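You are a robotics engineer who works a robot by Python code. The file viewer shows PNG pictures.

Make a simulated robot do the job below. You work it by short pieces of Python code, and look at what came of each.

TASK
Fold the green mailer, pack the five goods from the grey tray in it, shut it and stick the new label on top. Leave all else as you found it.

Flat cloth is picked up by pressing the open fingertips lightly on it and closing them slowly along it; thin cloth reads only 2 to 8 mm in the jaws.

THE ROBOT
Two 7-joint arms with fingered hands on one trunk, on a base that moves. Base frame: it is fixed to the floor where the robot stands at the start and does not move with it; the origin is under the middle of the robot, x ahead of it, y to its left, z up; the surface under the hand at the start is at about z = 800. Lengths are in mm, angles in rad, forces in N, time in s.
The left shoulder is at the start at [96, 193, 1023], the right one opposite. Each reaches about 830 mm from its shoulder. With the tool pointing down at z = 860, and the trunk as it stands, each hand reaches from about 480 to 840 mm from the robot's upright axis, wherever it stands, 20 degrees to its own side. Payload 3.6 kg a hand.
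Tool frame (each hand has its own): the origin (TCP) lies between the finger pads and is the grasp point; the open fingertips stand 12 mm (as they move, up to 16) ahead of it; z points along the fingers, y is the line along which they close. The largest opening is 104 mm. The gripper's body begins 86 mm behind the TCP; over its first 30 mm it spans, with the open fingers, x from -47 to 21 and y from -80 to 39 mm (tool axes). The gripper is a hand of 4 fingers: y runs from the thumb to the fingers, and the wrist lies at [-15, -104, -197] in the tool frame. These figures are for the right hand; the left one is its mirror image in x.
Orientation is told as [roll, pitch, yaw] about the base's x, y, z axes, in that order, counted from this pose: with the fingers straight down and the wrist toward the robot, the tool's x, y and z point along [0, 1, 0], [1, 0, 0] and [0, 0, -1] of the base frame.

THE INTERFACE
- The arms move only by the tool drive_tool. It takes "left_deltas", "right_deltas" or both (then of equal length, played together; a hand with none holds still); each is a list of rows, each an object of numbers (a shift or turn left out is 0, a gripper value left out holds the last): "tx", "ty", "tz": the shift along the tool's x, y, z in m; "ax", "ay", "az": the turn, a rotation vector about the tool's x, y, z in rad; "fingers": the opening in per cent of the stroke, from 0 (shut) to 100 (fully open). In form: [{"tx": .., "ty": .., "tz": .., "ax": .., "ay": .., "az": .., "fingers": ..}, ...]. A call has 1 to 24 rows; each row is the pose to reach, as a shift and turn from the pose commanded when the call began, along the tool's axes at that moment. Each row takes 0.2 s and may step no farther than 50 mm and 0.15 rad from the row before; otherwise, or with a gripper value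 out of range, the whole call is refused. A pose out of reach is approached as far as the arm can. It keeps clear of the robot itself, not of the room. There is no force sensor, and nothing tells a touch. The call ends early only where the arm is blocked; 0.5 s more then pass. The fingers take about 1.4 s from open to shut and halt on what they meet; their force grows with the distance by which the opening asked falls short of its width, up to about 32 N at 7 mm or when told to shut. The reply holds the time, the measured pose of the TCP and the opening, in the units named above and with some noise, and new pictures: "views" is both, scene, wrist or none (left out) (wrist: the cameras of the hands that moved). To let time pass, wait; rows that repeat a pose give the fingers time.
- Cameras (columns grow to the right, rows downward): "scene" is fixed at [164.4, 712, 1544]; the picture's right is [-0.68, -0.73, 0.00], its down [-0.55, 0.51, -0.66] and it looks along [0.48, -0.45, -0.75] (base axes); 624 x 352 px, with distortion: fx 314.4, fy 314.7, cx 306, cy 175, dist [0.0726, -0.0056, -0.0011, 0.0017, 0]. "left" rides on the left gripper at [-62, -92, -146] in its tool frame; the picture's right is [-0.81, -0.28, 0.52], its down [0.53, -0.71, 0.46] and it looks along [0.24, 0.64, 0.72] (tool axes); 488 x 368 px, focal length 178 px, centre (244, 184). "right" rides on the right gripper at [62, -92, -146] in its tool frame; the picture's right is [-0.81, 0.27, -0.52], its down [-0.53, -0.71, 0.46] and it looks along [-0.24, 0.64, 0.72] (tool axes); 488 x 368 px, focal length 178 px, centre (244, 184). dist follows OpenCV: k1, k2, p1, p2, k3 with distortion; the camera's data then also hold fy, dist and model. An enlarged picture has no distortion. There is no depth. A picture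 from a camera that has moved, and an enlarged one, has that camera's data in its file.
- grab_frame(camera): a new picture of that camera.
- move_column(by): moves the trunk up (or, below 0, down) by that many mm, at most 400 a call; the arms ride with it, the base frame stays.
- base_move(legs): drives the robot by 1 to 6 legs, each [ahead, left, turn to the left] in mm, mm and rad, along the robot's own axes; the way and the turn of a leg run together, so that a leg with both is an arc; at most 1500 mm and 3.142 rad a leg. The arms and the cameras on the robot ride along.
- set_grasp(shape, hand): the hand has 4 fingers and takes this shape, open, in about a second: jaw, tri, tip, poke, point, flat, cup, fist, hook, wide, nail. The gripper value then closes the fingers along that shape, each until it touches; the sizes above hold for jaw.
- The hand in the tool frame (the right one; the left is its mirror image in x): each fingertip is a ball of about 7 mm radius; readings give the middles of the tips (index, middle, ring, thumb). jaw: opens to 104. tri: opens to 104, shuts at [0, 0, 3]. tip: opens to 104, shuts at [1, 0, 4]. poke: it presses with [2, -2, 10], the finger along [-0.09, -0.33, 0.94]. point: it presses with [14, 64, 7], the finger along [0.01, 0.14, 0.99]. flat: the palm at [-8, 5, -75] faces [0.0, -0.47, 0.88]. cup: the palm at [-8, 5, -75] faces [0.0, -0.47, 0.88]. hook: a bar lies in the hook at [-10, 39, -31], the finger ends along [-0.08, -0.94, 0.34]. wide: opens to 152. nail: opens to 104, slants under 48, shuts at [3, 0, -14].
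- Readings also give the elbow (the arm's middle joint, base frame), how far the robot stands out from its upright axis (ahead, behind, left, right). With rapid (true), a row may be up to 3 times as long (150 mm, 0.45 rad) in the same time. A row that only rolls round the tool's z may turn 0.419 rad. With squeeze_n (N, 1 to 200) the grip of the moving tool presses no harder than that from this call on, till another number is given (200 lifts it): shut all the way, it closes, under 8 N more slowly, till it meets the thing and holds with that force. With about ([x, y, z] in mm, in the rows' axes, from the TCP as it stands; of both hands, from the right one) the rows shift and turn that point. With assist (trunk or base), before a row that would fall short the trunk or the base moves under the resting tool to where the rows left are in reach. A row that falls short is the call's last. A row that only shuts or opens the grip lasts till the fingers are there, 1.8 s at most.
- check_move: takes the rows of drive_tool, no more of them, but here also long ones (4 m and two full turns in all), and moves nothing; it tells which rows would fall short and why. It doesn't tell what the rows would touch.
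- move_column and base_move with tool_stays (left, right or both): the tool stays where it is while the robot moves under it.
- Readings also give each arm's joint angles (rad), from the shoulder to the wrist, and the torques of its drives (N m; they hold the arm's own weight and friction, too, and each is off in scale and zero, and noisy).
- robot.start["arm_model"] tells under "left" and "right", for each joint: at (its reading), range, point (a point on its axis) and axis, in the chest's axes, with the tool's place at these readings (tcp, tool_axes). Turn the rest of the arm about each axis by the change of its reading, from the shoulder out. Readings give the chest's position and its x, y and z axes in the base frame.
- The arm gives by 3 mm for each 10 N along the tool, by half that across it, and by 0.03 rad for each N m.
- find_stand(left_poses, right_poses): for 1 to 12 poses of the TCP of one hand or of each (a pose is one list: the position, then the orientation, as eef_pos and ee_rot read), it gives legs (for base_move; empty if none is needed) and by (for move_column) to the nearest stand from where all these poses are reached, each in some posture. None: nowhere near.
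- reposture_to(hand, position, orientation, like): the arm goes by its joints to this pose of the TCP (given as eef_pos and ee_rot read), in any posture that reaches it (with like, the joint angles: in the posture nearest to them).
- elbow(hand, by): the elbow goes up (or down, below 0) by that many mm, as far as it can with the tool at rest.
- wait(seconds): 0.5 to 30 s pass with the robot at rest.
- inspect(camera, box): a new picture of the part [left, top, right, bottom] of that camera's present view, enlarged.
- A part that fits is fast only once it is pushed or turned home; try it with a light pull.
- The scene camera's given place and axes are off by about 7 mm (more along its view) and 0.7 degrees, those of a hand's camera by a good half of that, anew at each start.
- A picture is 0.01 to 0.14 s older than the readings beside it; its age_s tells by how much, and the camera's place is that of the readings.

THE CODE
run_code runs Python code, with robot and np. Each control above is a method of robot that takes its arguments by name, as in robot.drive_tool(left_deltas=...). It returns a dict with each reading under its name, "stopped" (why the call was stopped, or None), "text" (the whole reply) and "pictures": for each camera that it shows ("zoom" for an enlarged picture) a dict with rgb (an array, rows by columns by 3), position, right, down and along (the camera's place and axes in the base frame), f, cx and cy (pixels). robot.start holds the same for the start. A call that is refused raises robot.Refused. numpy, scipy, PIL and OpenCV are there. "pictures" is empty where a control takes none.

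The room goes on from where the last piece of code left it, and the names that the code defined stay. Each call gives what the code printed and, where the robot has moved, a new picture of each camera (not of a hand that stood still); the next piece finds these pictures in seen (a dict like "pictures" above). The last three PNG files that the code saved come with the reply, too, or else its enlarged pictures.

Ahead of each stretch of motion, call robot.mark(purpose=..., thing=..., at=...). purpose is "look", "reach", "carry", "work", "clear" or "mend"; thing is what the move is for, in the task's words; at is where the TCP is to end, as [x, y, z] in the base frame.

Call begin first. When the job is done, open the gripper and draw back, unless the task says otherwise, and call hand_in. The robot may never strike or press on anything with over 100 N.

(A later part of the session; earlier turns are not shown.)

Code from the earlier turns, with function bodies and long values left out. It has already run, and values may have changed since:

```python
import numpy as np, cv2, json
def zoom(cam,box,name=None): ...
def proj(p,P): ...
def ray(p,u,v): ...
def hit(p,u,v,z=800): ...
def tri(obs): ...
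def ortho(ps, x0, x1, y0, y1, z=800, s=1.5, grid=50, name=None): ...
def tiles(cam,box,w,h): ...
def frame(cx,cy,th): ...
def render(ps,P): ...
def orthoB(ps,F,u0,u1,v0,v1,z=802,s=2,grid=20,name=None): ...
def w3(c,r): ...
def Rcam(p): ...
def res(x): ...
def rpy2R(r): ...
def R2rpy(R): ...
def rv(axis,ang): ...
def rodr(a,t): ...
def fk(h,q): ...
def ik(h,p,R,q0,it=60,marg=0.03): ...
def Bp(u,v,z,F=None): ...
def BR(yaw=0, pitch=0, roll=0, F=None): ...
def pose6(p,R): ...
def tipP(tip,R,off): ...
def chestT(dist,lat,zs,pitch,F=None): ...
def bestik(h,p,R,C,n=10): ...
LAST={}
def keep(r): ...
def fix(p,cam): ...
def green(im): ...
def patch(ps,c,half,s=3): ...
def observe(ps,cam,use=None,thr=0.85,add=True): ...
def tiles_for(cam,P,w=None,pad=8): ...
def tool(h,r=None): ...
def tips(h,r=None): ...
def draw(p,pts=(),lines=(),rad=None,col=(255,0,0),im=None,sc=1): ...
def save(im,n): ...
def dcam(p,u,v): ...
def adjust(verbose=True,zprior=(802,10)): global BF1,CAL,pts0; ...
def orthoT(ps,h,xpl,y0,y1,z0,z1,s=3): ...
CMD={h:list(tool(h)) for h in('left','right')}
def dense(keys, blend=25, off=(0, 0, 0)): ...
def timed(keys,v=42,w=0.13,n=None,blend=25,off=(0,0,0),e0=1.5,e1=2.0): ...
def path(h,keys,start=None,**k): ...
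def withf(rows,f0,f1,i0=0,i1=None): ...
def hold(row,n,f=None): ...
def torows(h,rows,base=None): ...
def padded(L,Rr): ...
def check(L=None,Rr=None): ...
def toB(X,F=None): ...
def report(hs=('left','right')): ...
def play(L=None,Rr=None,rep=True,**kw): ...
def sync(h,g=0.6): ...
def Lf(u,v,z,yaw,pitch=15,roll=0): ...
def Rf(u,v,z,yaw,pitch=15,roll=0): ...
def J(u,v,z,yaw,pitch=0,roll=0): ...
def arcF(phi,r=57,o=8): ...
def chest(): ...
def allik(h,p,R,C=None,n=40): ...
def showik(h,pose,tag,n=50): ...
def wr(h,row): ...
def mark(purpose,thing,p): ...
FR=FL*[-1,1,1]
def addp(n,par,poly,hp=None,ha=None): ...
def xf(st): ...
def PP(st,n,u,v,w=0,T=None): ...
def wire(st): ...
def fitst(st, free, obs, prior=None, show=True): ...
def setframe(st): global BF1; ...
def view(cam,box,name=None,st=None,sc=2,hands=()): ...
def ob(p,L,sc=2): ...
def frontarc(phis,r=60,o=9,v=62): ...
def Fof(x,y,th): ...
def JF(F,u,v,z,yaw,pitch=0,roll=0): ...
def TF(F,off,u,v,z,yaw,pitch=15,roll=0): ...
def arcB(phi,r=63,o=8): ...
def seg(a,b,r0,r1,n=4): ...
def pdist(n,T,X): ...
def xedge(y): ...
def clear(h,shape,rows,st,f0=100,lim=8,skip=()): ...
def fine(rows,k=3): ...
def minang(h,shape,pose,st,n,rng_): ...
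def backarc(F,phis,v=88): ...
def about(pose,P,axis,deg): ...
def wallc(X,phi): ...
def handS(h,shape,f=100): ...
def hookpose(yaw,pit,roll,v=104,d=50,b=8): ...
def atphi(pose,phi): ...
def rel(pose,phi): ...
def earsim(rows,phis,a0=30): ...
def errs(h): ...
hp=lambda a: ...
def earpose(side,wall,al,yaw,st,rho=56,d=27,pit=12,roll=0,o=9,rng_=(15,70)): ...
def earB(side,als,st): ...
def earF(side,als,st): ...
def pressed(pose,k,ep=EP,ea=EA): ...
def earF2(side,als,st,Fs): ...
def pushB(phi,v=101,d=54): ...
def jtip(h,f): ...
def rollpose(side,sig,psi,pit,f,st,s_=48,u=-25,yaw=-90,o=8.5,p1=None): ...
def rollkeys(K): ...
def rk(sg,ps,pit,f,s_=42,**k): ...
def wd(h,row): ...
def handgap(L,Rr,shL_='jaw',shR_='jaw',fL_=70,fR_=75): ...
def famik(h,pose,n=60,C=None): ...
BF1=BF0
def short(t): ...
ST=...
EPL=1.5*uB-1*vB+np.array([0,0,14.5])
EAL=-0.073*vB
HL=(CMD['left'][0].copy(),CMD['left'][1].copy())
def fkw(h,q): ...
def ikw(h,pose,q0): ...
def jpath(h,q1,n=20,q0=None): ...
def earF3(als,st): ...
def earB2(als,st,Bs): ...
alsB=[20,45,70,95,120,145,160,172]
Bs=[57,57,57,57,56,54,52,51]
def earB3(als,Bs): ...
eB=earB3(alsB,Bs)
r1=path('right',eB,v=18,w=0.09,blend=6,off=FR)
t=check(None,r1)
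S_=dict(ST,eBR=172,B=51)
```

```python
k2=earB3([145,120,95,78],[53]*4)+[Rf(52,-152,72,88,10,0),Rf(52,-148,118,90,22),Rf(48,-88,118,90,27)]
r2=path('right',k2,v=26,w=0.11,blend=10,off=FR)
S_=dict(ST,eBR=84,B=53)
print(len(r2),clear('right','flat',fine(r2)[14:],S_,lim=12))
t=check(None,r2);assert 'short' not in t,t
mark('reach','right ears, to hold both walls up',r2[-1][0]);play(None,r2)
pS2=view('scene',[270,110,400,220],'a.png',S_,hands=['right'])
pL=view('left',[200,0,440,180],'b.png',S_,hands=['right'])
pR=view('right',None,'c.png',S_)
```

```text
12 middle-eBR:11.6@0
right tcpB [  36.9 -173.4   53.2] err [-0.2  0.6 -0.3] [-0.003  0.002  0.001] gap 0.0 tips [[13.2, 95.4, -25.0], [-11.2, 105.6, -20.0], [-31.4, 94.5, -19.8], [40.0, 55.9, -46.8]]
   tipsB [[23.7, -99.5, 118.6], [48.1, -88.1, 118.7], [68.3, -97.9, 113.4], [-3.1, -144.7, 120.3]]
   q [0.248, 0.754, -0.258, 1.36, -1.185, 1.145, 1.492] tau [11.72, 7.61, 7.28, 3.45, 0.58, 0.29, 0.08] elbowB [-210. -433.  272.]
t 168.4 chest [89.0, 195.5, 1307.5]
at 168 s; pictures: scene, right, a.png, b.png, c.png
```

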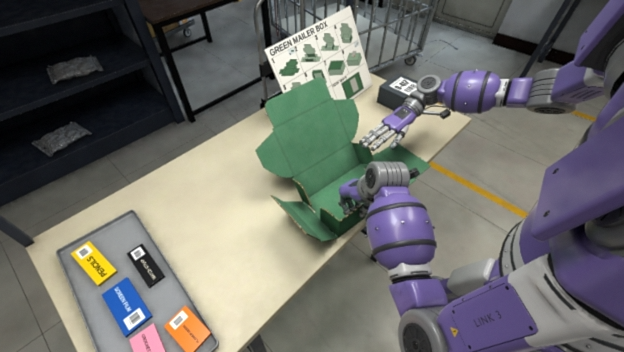

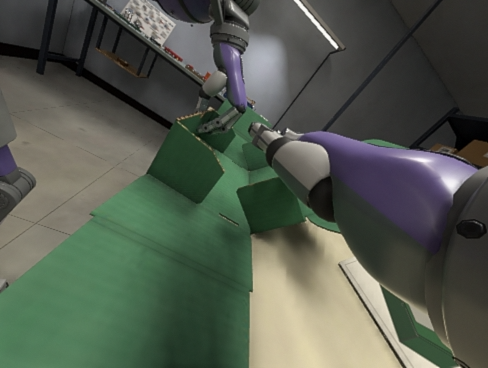

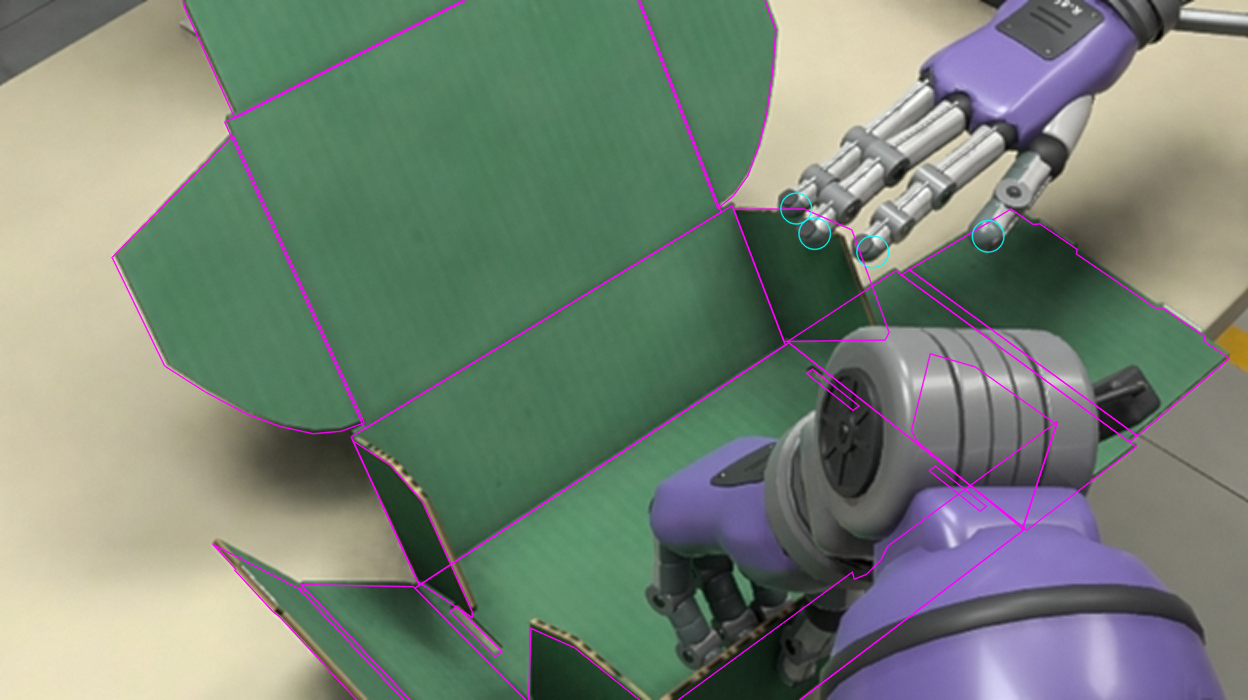

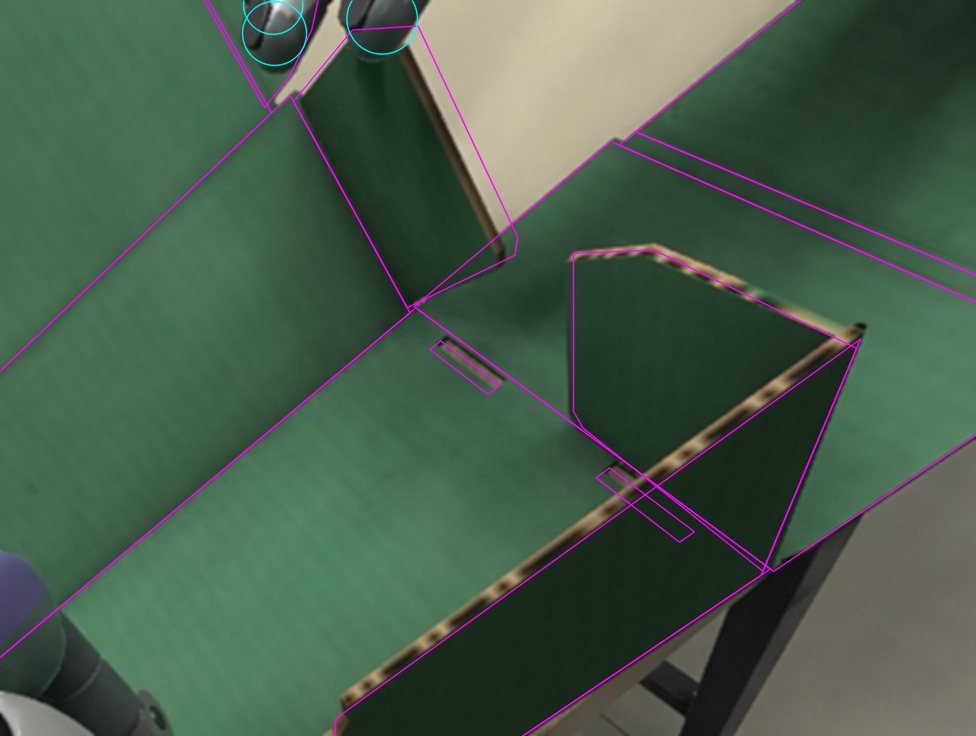

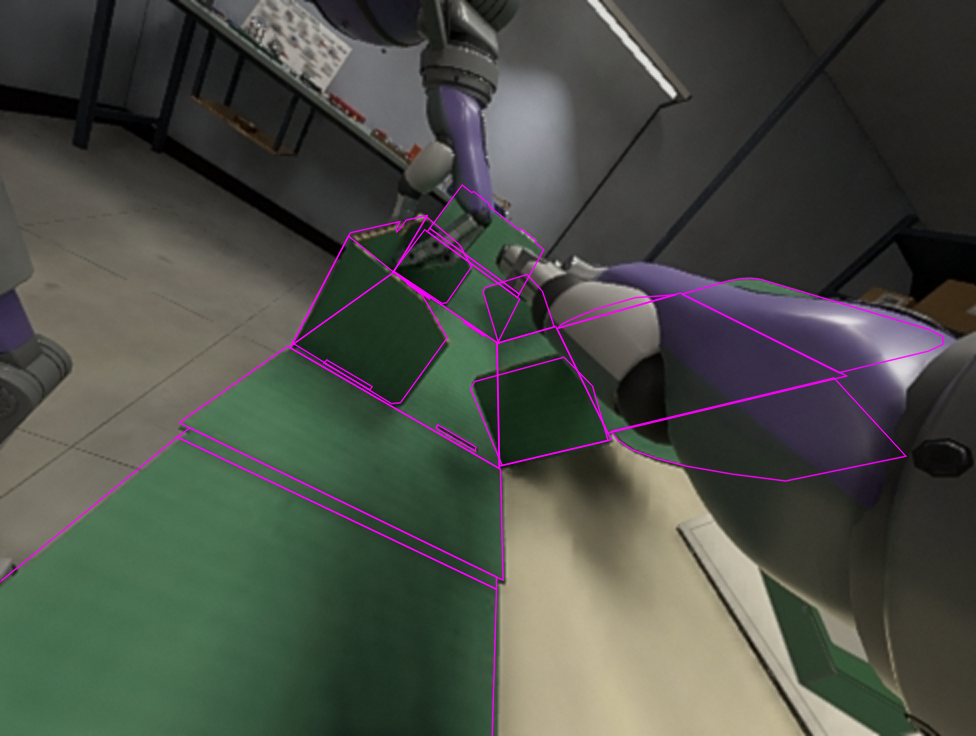

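```python
ST.update(eBR=89,B=53)
RX=np.array([-33,74.5,-37.8])
def Hp(u,z,pit=27,v=-116): return TF(BF1,RX,u,v,z,90,pit)
kk=[Hp(86,108),Hp(87,89),Hp(68,87),Hp(49,83.5,26.5),Hp(32,76,26),Hp(20,66,25.5)]
r1=path('right',kk,v=9,w=0.09,blend=4,off=RX,e0=0.5)
print(len(r1));t=check(None,r1);assert 'short' not in t,t
mark('work','back wall, stand it up by its ear',r1[-1][0]);play(None,r1)
S_=dict(ST,B=90)
pS2=view('scene',[270,110,400,220],'a.png',S_,hands=['right'])
pL=view('left',[200,0,440,180],'b.png',S_,hands=['right'])
pR=view('right',[120,70,360,250],'c.png',S_)
```

```text
14
right tcpB [ -11.6 -167.7    2.2] err [ 1.3 -0.8  2.4] [ 0.011 -0.007 -0.002] gap 0.0 tips [[11.2, 98.8, -26.6], [-11.2, 105.6, -20.0], [-31.0, 98.0, -24.9], [40.0, 55.9, -46.8]]
   tipsB [[-23.1, -90.7, 69.6], [-0.7, -81.7, 66.8], [19.1, -90.8, 68.0], [-52.0, -138.1, 68.6]]
   q [0.115, 0.709, -0.278, 1.382, -1.194, 1.049, 1.379] tau [5.08, 7.52, 4.03, 2.01, -0.49, 0.35, -0.06] elbowB [-241. -433.  260.]
t 171.7 chest [88.6, 195.5, 1307.5]
at 172 s; pictures: scene, right, a.png, b.png, c.png
```

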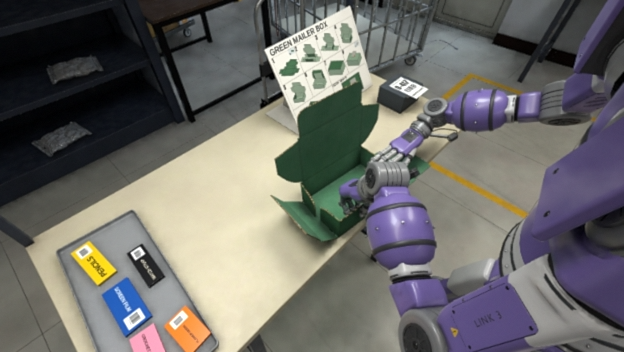

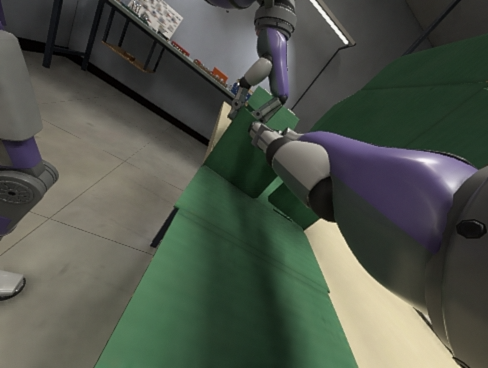

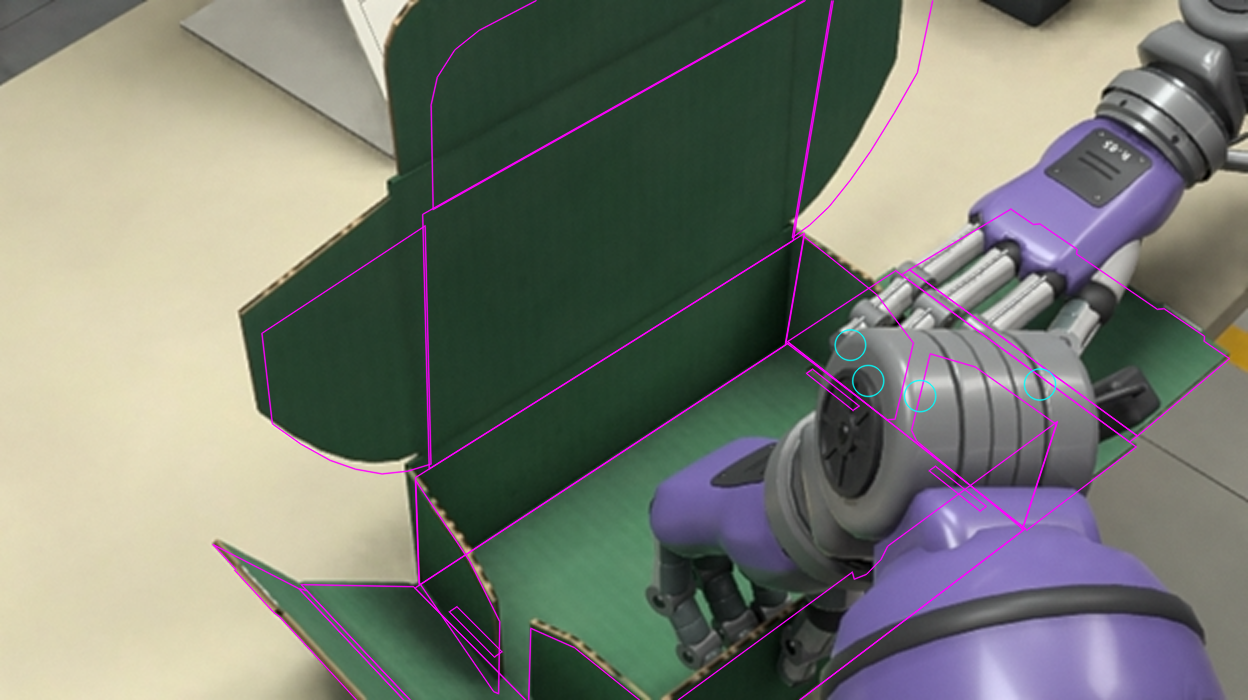

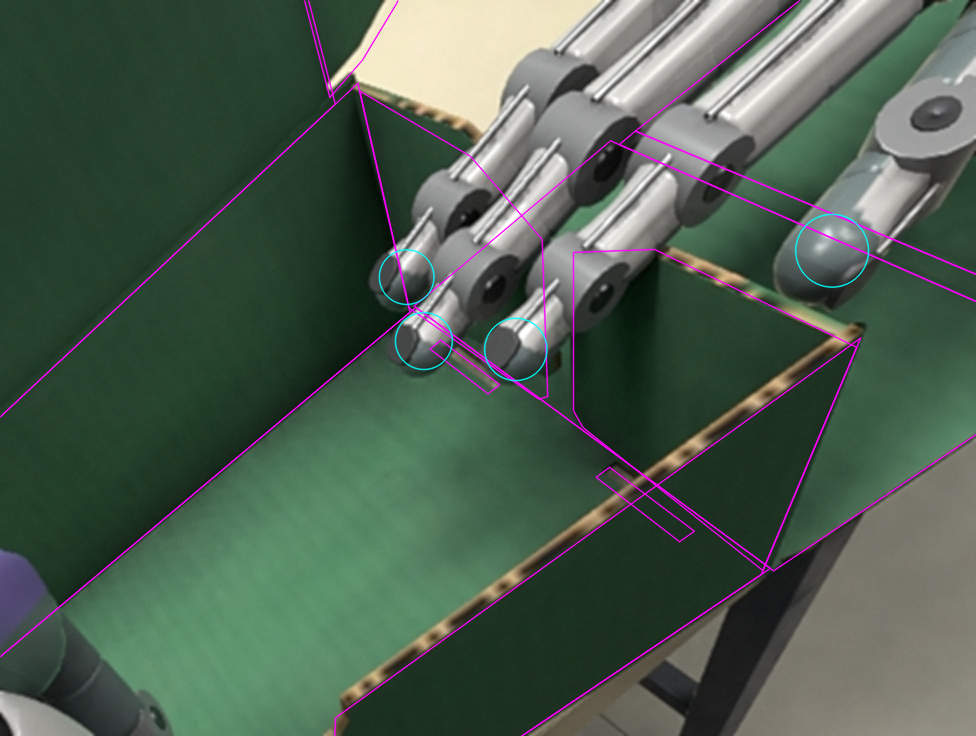

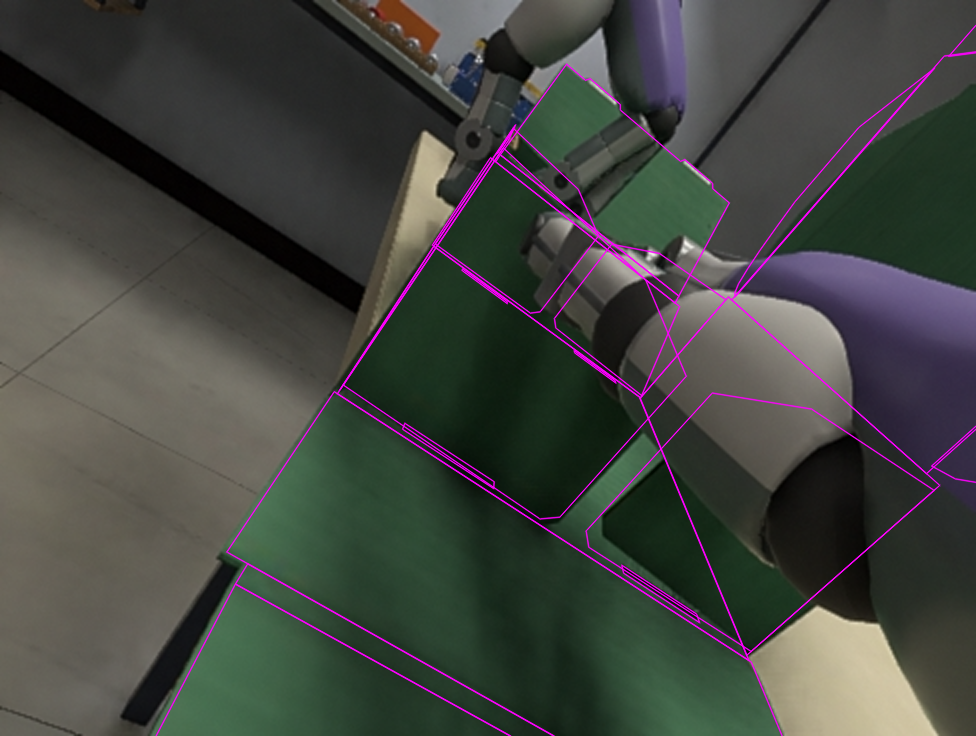

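```python
ST=fitst(dict(ST,B=85),['B','lid'],ob(pS2,[(239,313,'fL',272.3,178),(258,411,'fL',220.4,178),(405,467,'B',154,117.5)]),prior=dict(lid=2))
r1=[Hp(19,61,25.3)+(None,),Hp(18,55,24.9)+(None,),Hp(17.5,50,24.5)+(None,)]
mark('work','right ears, hold both walls up',r1[-1][0]);play(None,r1)
pS2=view('scene',[270,110,400,220],'a.png',S_,hands=['right'])
pL=view('left',[200,0,440,180],'b.png',S_,hands=['right'])
pR=view('right',[120,70,360,250],'c.png',S_)
```

```text
{'B': 85.3, 'lid': 0.8} res [0.4 0.9 0.8]
right tcpB [ -12.4 -167.6   -4. ] err [ 3.1  0.3 11.3] [ 0.043 -0.009  0.   ] gap 0.0 tips [[9.1, 101.0, -31.6], [-11.2, 105.6, -20.0], [-30.3, 99.9, -28.1], [40.0, 55.9, -46.8]]
   tipsB [[-22.0, -92.0, 69.9], [-1.7, -82.6, 61.8], [17.4, -91.3, 66.6], [-52.9, -139.1, 62.8]]
   q [0.124, 0.693, -0.279, 1.34, -1.176, 1.065, 1.339] tau [-2.61, 6.86, -1.44, -2.8, -3.07, -0.51, -0.35] elbowB [-242. -428.  256.]
t 173.0 chest [87.1, 195.1, 1307.1]
at 173 s; pictures: scene, right, a.png, b.png, c.png
```

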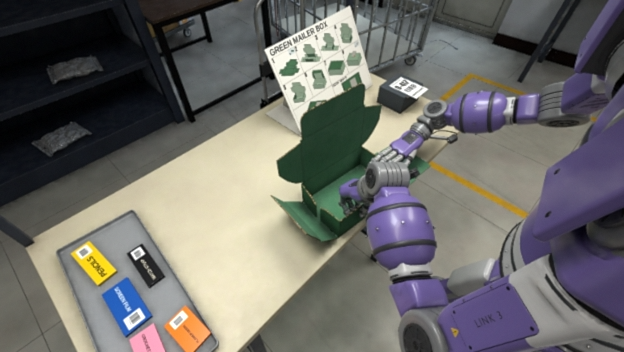

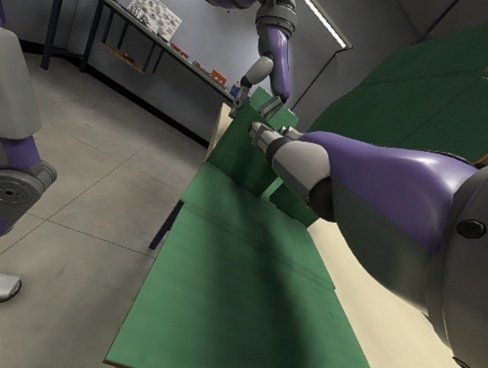

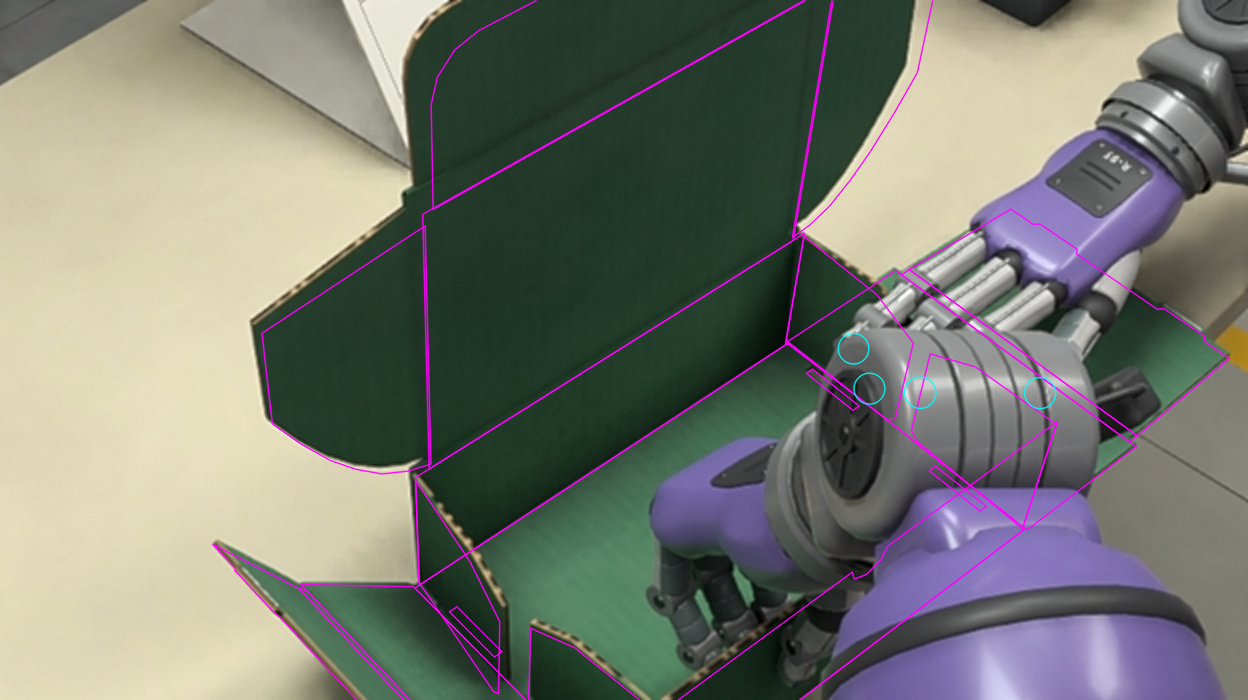

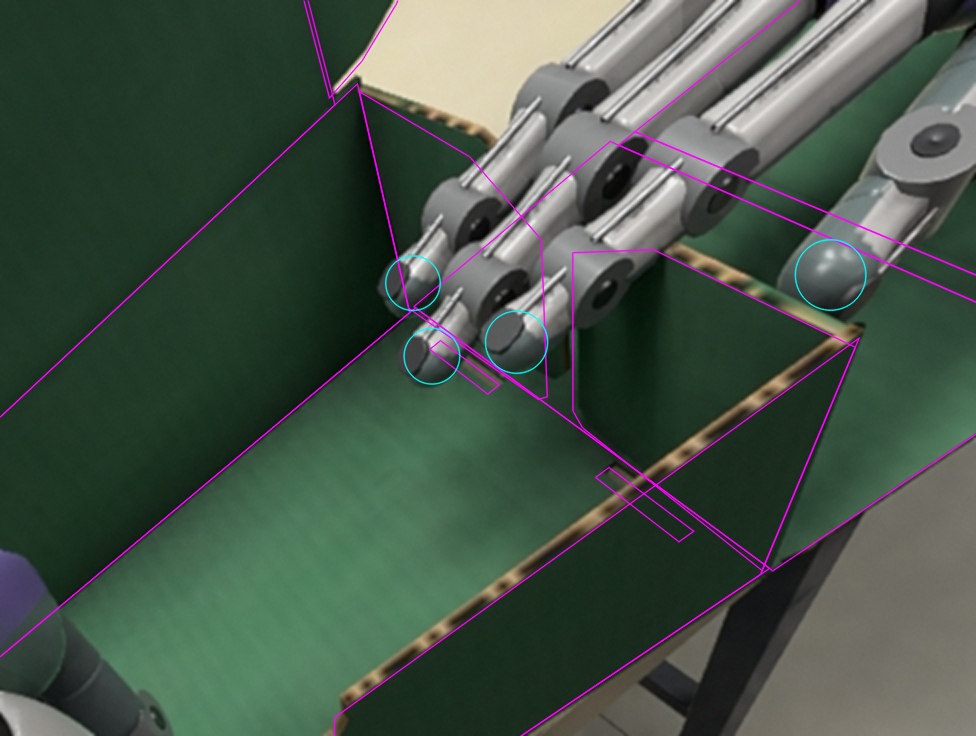

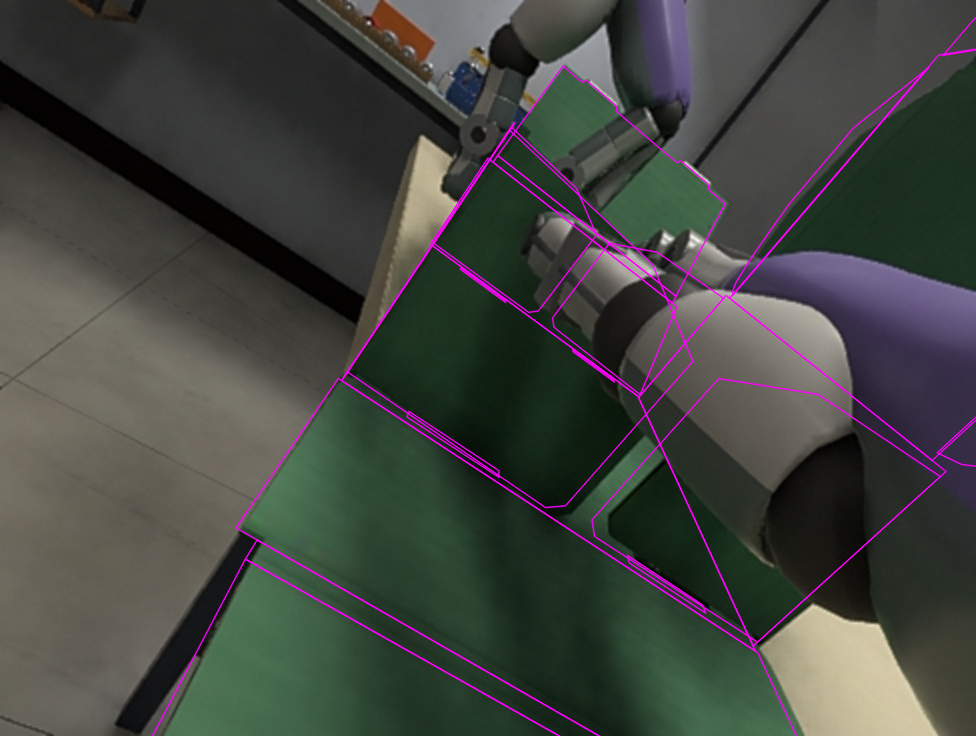

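```python
ST=fitst(dict(ST,B=88),['B','lid','eBL'],ob(pS2,[(251,322,'fL',272.3,178),(266,416,'fL',220.4,178),(412,471,'B',154,117.5),(506,606,'eBL',136.3,189.2),(483,558,'eBL',148.8,164.3)]),prior=dict(lid=2))
def roll2(side,sig,psi,pit,st,s_=42,u=-4,yaw=-90,f=None,vth=129.5,o=8.5):
    # f=None: the opening that puts the thumb tip at |v|=vth
    h='left' if side=='L' else 'right';s=1 if side=='L' else -1
    if f is None:
        (p,R,_),q=rollpose(side,sig,psi,pit,50,st,s_=s_,u=u,yaw=yaw,o=o);tv=s*toB(p+R@jtip(h,50))[1]
        span=(vth-tv)/np.cos(np.radians(pit));f=float(np.clip((span-15)/1.035,0,100))
    return rollpose(side,sig,psi,pit,f,st,s_=s_,u=u,yaw=yaw,o=o)
K=[(36,18,24,56,-80,60),(46,18,24,54,-82,60),(60,19,24,50,-85,60),(75,21,25,46,-88,60),(89,26,27,43,-90,60),(90,42,29,42,-90,56),(90,58,30,42,-90,52),(90,75,29,42,-90,None),(90,90,25,42,-90,None),(90,110,19,43,-90,None),(90,130,12,45,-90,None),(90,150,6,48,-90,None),(90,165,2,50,-90,None),(90,176,0,52,-90,None)]
RP=[roll2('L',sg,ps,pit,ST,s_=s_,yaw=yw,f=f) for sg,ps,pit,s_,yw,f in K]
for k,(row,q) in zip(K,RP):
    print(k[:2],toB(row[0]).round(),round(row[2]),wd('left',row),toB(row[0]+row[1]@[0,-8-.51*row[2],2.5]).round(),clear('left','jaw',[row],q if k[0]>40 else ST,lim=8))
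```

```text
{'B': 88.6, 'lid': -1.1, 'eBL': 85.6} res [0.6 0.7 1.5 2.4 3.9]
(36, 18) [-21. 263.  81.] 60 590 [-27. 297.  63.] index-iL:5@0
(46, 18) [-20. 246.  97.] 60 578 [-25. 280.  79.] index-iL:-5.3@0 middle-iL:-2.9@0 ring-iL:-0.1@0
(60, 19) [-18. 216. 112.] 60 565 [-21. 250.  94.] index-iL:-1@0 middle-iL:0.5@0 ring-iL:2.7@0
(75, 21) [-16. 182. 119.] 60 556 [-17. 216. 101.] index-iL:0.1@0 middle-iL:0.7@0 ring-iL:3@0
(89, 26) [-15. 147. 117.] 60 553 [-15. 180.  97.] index-iL:0.8@0 middle-iL:0.8@0 ring-iL:3.6@0
(90, 42) [-15. 131. 111.] 56 555 [-15. 161.  91.] index-iL:0.9@0 middle-iL:0.9@0 ring-iL:4.2@0
(90, 58) [-15. 118. 104.] 52 556 [-15. 147.  84.] index-iL:0.9@0 middle-iL:0.9@0 ring-iL:4.4@0
(90, 75) [-15. 106.  96.] 42 554 [-15. 130.  80.] index-iL:0.8@0 middle-iL:0.8@0 ring-iL:4.2@0 thumb-eFL:5.2@0 thumb-sL:0.4@0 thumb-pL:1@0 thumb-iL:6.8@0
(90, 90) [-15. 103.  86.] 45 549 [-15. 130.  71.] index-iL:0.8@0 middle-iL:0.8@0 ring-iL:3.9@0 thumb-eFL:0.1@0 thumb-sL:0.3@0 thumb-pL:5.8@0
(90, 110) [-15. 102.  73.] 45 541 [-15. 130.  61.] index-iL:0.6@0 middle-iL:0.6@0 ring-iL:3.4@0 thumb-eFL:-1@0 thumb-sL:0.1@0
(90, 130) [-15. 102.  61.] 40 533 [-15. 130.  52.] index-iL:0.5@0 middle-iL:0.5@0 ring-iL:2.7@0 thumb-eFL:-1.2@0 thumb-sL:-0.1@0
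(90, 150) [-15. 106.  48.] 32 529 [-15. 130.  43.] index-iL:0.3@0 middle-iL:0.3@0 ring-iL:1.8@0 thumb-eFL:-1.3@0 thumb-sL:-0.3@0
(90, 165) [-15. 110.  40.] 22 527 [-15. 130.  37.] index-iL:0.2@0 middle-iL:0.2@0 ring-iL:1@0 thumb-eFL:-1.4@0 thumb-sL:-0.4@0
(90, 176) [-15. 115.  35.] 13 527 [-15. 129.  32.] index-iL:0.1@0 middle-iL:0.1@0 ring-iL:0.4@0 thumb-eFL:-1.5@0 thumb-sL:-0.4@0
at 173 s; pictures: none, as the robot has not moved
```

```python
un=[pressed(HL,k,EPL,EAL)+(0,) for k in(0.55,0.2,0.0)]
op=[(HL[0],HL[1],45)]
kL=[J(-76,41,112,-4,-6),J(-62,120,158,-32,2),J(-38,250,162,-66,12),J(-22,275,125,-77,20),RP[0][0][:2]]
go=withf(path('left',kL,start=HL,v=38,w=0.12,blend=18),45,60,3,8)
print(len(go),clear('left','jaw',fine([op[0]]+go),ST,45,lim=14),[wd('left',r) for r in go])
print(check(go+[r[0] for r in RP[1:]][::2]))
```

```text
16 index-iL:3.9@44 middle-iL:7.2@43 ring-iL:10.9@43 [376, 351, 335, 331, 330, 334, 346, 368, 393, 422, 453, 486, 525, 565, 584, 590]
every row is in reach
at 173 s; pictures: scene
```

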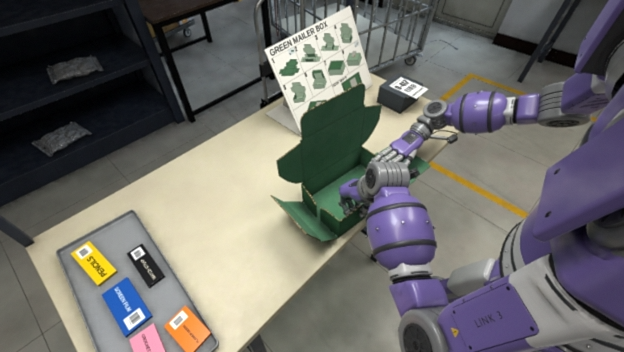

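```python
kL=[J(-76,41,112,-4,-6),J(-62,120,158,-32,2),J(-38,252,162,-66,12),J(-22,282,125,-77,19),J(-21,266,90,-80,23)]
go=withf(path('left',kL,start=HL,v=38,w=0.12,blend=18),45,60,3,8)
print(clear('left','jaw',fine([op[0]]+go),ST,45,lim=14),max(wd('left',r) for r in go))
t=check(go);assert 'short' not in t,t
mark('clear','green mailer front wall',HL[0]);play(un+op,rep=False);print(LAST['left_finger_gap'])
assert LAST['left_finger_gap']>30
mark('reach','left side wall',go[-1][0]);play(go);report(['right'])
pS2=view('scene',[250,110,400,260],'a.png',ST,hands=['left'])
pL=view('left',None,'b.png',ST)
pR=view('right',[120,70,360,250],'c.png',ST)
```

```text
index-iL:4.8@48 middle-iL:8@48 ring-iL:11.3@48 585
45.7
left tcpB [-21.1 265.6  91.2] err [-0.1 -0.4  1.2] [-0.001  0.003  0.005] gap 61.7 tips [[-6.1, 38.4, 4.2], [10.4, 38.3, 4.2], [27.9, 37.7, -0.3], [0.4, -39.1, 2.7]]
   tipsB [[-20.5, 228.1, 102.4], [-4.2, 231.2, 102.3], [12.6, 236.6, 106.1], [-27.0, 300.0, 73.4]]
   q [0.932, 0.508, -0.546, 0.698, 1.752, -1.646, -1.874] tau [15.09, 3.7, 3.39, 2.26, 0.87, -0.33, -0.04] elbowB [-283.  314.  319.]
t 180.1 chest [89.1, 196.1, 1305.9]
right tcpB [ -10.5 -167.3   -1.8] err [ 5.1  0.5 13.5] [ 0.047  0.    -0.008] gap 96.2 tips [[12.3, 95.3, -23.6], [-11.2, 105.6, -20.0], [-32.5, 97.5, -23.8], [40.0, 55.9, -46.8]]
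   tipsB [[-22.0, -93.2, 62.7], [1.6, -82.5, 64.2], [22.9, -91.7, 63.8], [-50.0, -138.6, 65.5]]
   q [0.127, 0.695, -0.278, 1.34, -1.173, 1.066, 1.353] tau [-4.71, 6.69, -3.69, -2.58, -3.29, -0.03, -0.63] elbowB [-241. -429.  258.]
t 180.1 chest [89.1, 196.1, 1305.9]
at 180 s; pictures: scene, right, left, a.png, b.png, c.png
```

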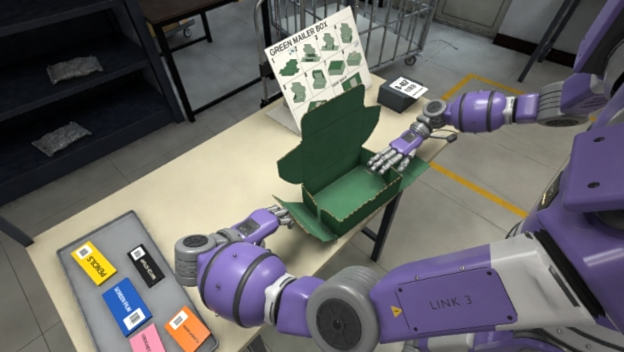

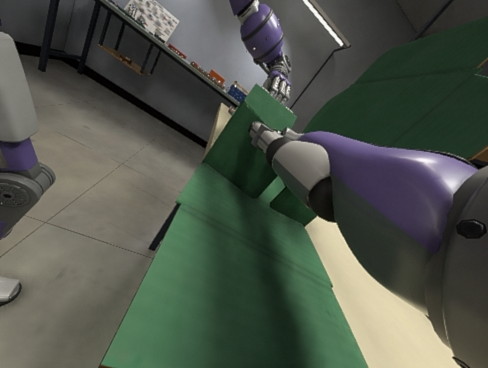

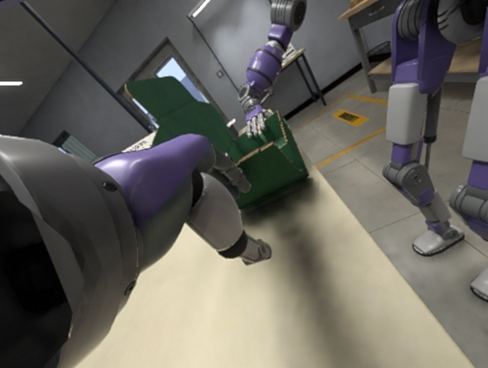

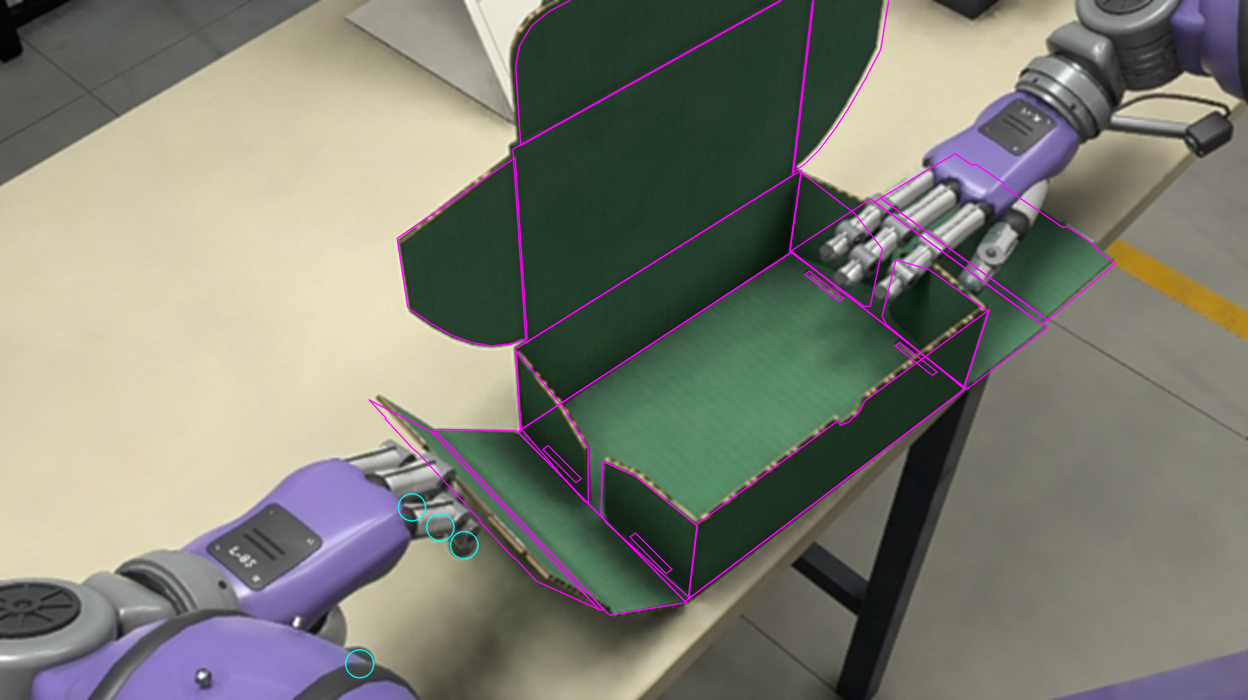

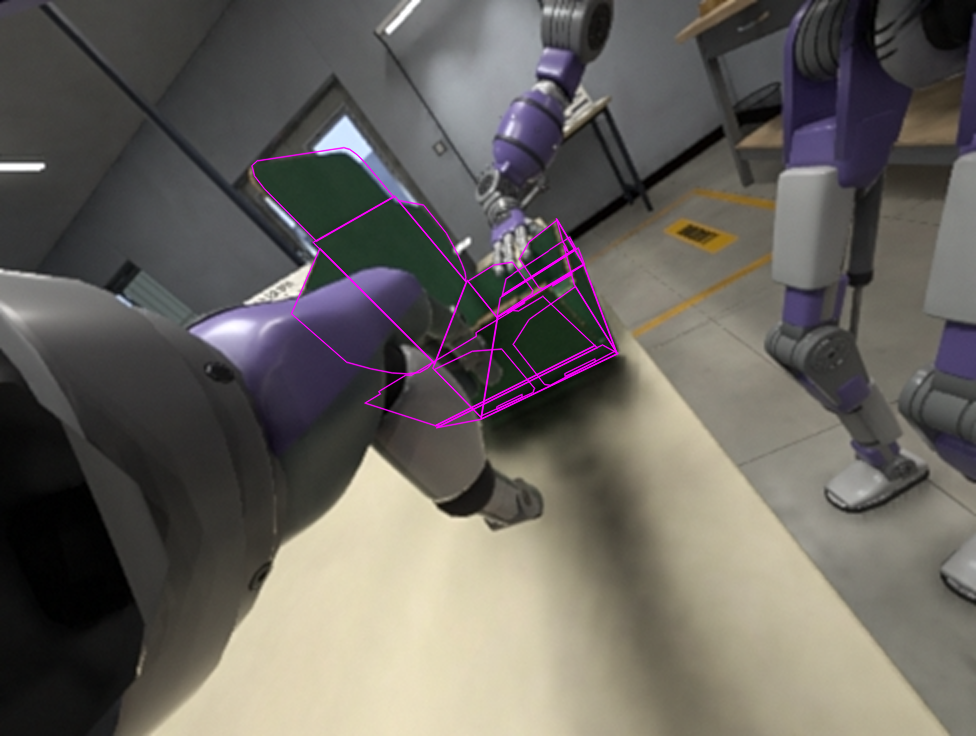

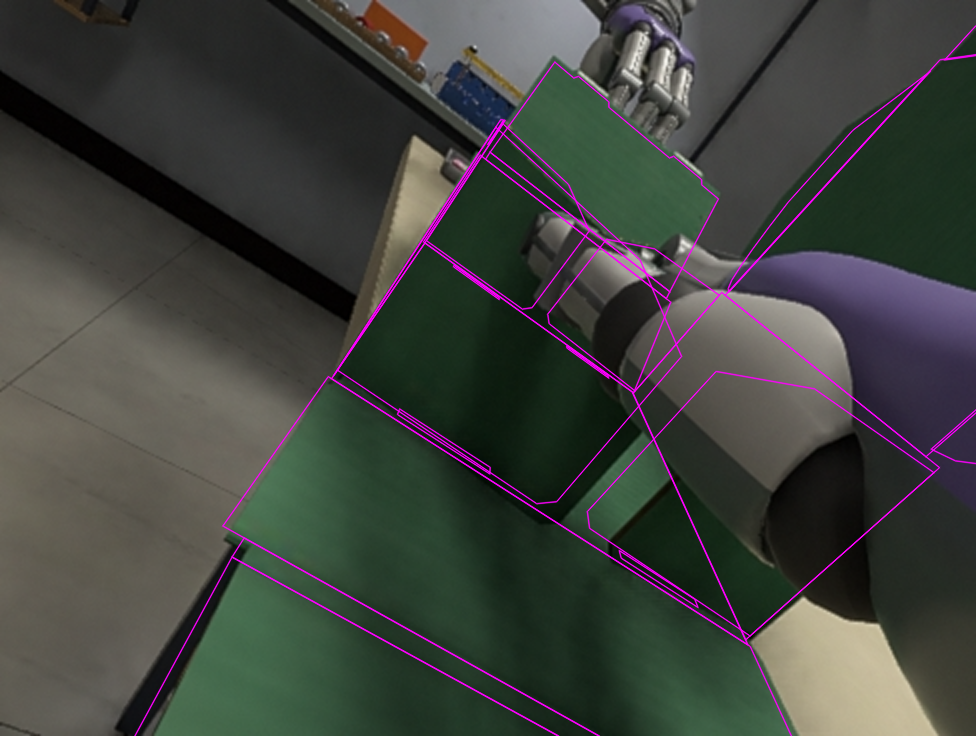

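```python
def pathf(h,keys,f0,start=None,**k):
    # keys: (p,R,f); f is carried along by the nearest place on the key polyline
    s=start or CMD[h];rows=path(h,[a[:2] for a in keys],start=s,**k)
    P=np.array([s[0]]+[a[0] for a in keys]);Fv=np.array([f0]+[a[2] for a in keys],float)
    tt=np.linspace(0,len(P)-1,60*len(P));D=np.stack([np.interp(tt,np.arange(len(P)),P[:,j]) for j in range(3)],1);Df=np.interp(tt,np.arange(len(P)),Fv)
    out=[];i0=0
    for p,R,_ in rows:
        i0+=int(np.argmin(np.linalg.norm(D[i0:]-p,axis=1)));out.append((p,R,float(Df[i0])))
    out[-1]=(out[-1][0],out[-1][1],float(Fv[-1]));return out
K=[(48,20,24,54,-82,60),(60,21,24,50,-85,58),(75,22,25,46,-88,56),(89,26,27,43,-90,54),(90,42,29,42,-90,51),(90,58,30,42,-90,48),(90,75,30,42,-90,45),(90,90,25,42,-90,45)]
RP=[roll2('L',sg,ps,pit,ST,s_=s_,yaw=yw,f=f) for sg,ps,pit,s_,yw,f in K]
r1=pathf('left',[r[0] for r in RP],60,v=14,w=0.06,blend=6)
print(len(r1),[round(r[2]) for r in r1]);t=check(r1);assert 'short' not in t,t
mark('work','left side wall',r1[-1][0]);play(r1)
S_=RP[-1][1]
pS2=view('scene',[250,140,400,260],'a.png',S_,hands=['left'])
pL=view('left',[150,80,400,280],'b.png',S_)
pR=view('right',[160,60,360,210],'c.png',S_)
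```

```text
16 [60, 60, 60, 59, 58, 57, 56, 56, 55, 54, 52, 50, 47, 45, 45, 45]
left tcpB [-15.3 103.5  89.2] err [-0.3  0.3  2.9] [-0.003  0.002  0.   ] gap 47.0 tips [[-5.5, 30.6, 3.4], [10.5, 30.5, 4.3], [26.1, 30.4, -0.7], [0.4, -31.1, 3.2]]
   tipsB [[-20.8, 74.4, 99.1], [-4.8, 74.1, 98.3], [10.8, 76.3, 102.7], [-15.0, 130.3, 73.1]]
   q [0.801, 0.356, -0.639, 1.054, 1.707, -1.518, -1.663] tau [12.08, 1.05, 3.13, 2.81, 0.69, 0.11, -0.07] elbowB [-284.  265.  274.]
t 183.8 chest [87.6, 196.1, 1306.7]
at 184 s; pictures: scene, right, left, a.png, b.png, c.png
```

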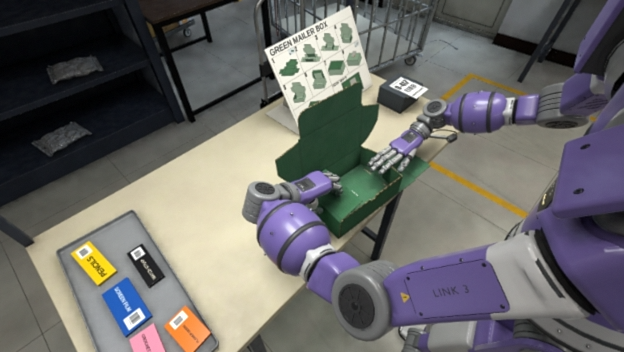

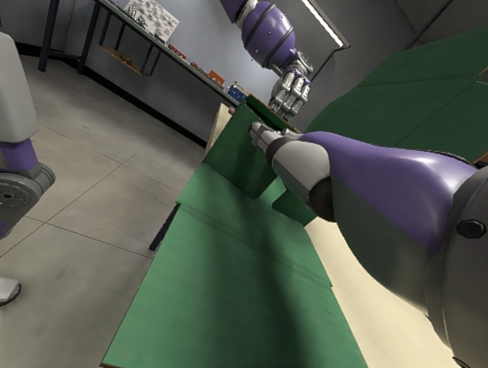

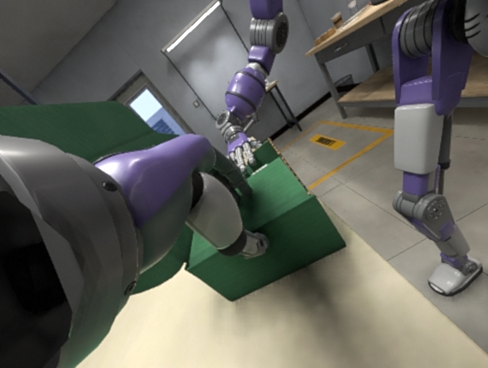

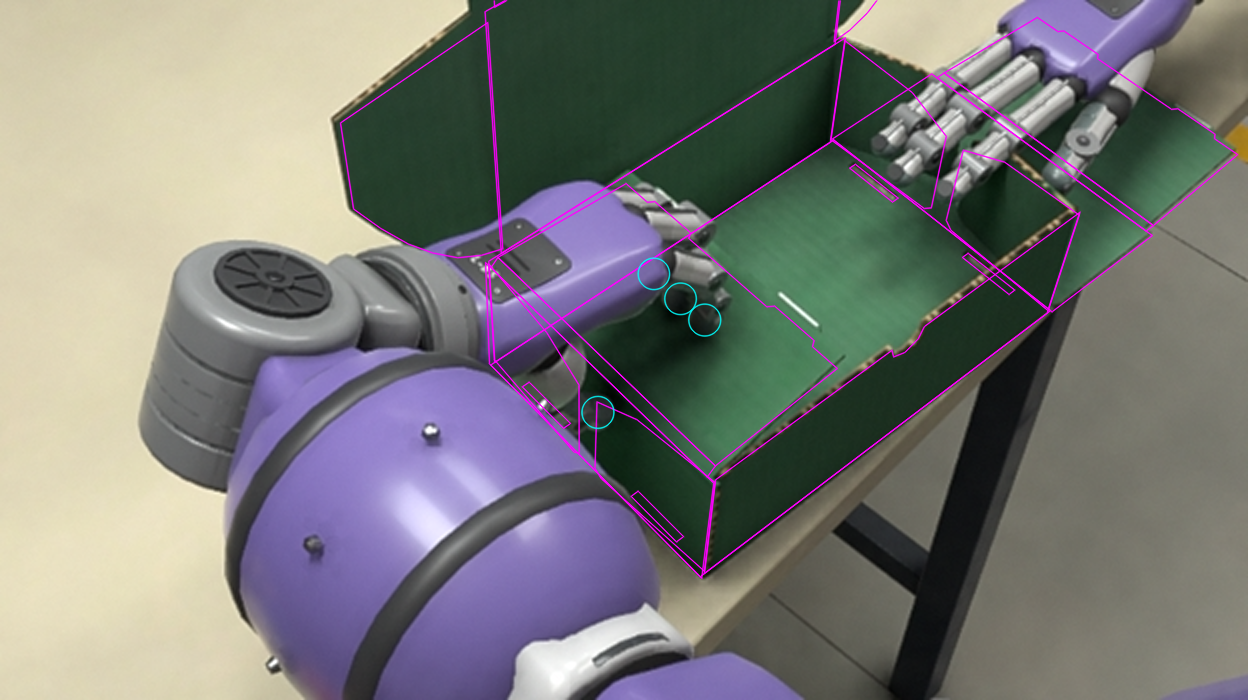

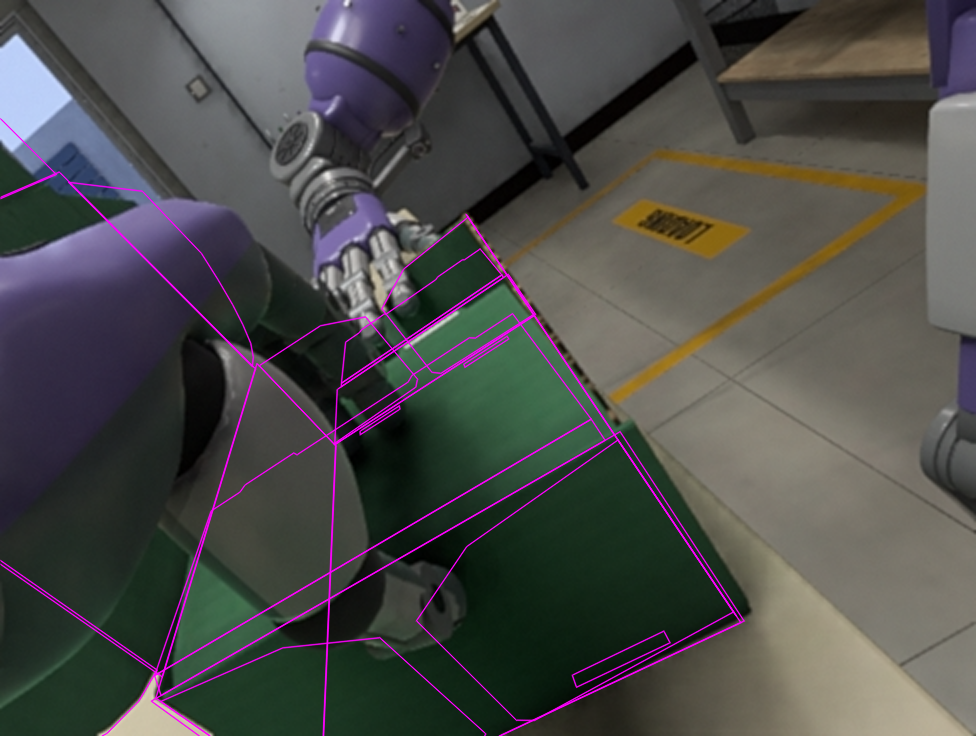

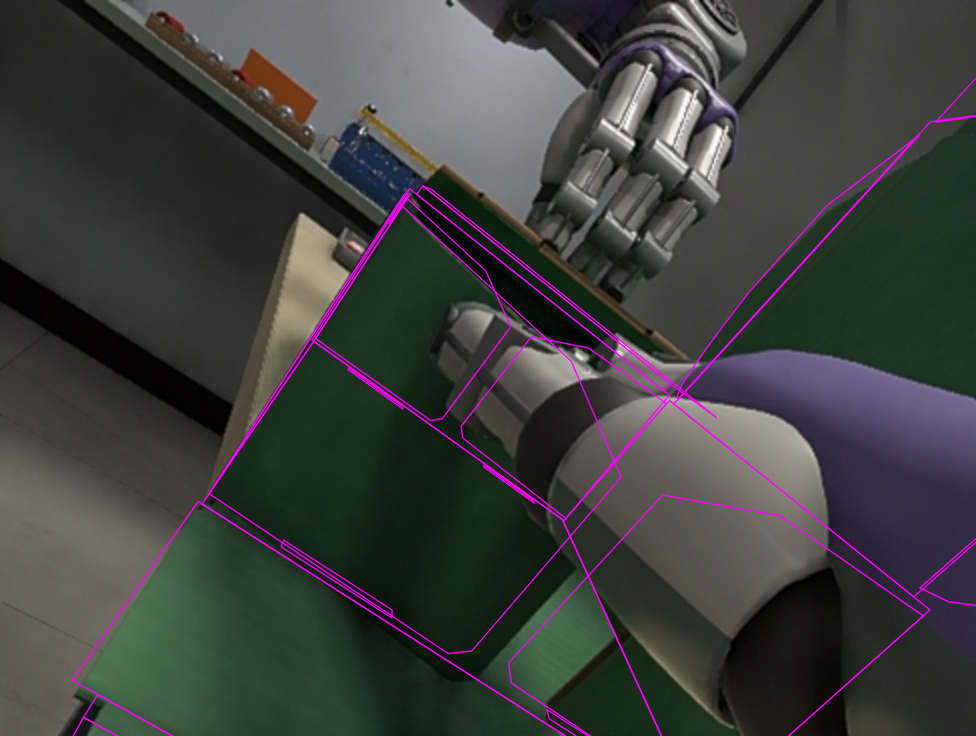

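```python
K=[(90,110,19,43,-90,None),(90,130,12,45,-90,None),(90,150,6,48,-90,None)]
RP=[roll2('L',sg,ps,pit,ST,s_=s_,yaw=yw,f=f,vth=128.5) for sg,ps,pit,s_,yw,f in K]
r1=pathf('left',[r[0] for r in RP],45,v=8,w=0.06,blend=4)
print(len(r1),[round(r[2]) for r in r1]);t=check(r1);assert 'short' not in t,t
mark('work','left inner wall',r1[-1][0]);play(r1)
S_=RP[-1][1]
pS2=view('scene',[280,150,384,230],'a.png',S_,hands=['left'])
pL=view('left',[150,80,400,280],'b.png',S_)
pR=view('right',[160,60,360,210],'c.png',S_)
```

```text
8 [45, 44, 43, 41, 39, 35, 32, 31]
left tcpB [-15.9 104.5  50.9] err [-1.  -0.8  2.7] [-0.003 -0.001  0.   ] gap 34.3 tips [[-5.7, 21.5, 2.9], [10.6, 22.7, 3.5], [26.3, 21.2, -0.4], [0.0, -23.1, 2.2]]
   tipsB [[-21.6, 82.8, 50.3], [-5.3, 81.5, 49.9], [10.4, 83.4, 53.6], [-15.9, 127.2, 46.2]]
   q [0.812, 0.368, -0.784, 1.204, 1.431, -1.398, -1.477] tau [11.45, 0.14, 3.17, 2.36, 0.37, 0.28, -0.03] elbowB [-281.  265.  276.]
t 185.8 chest [88.1, 196.2, 1306.6]
at 187 s; pictures: scene, left, a.png, b.png, c.png
```

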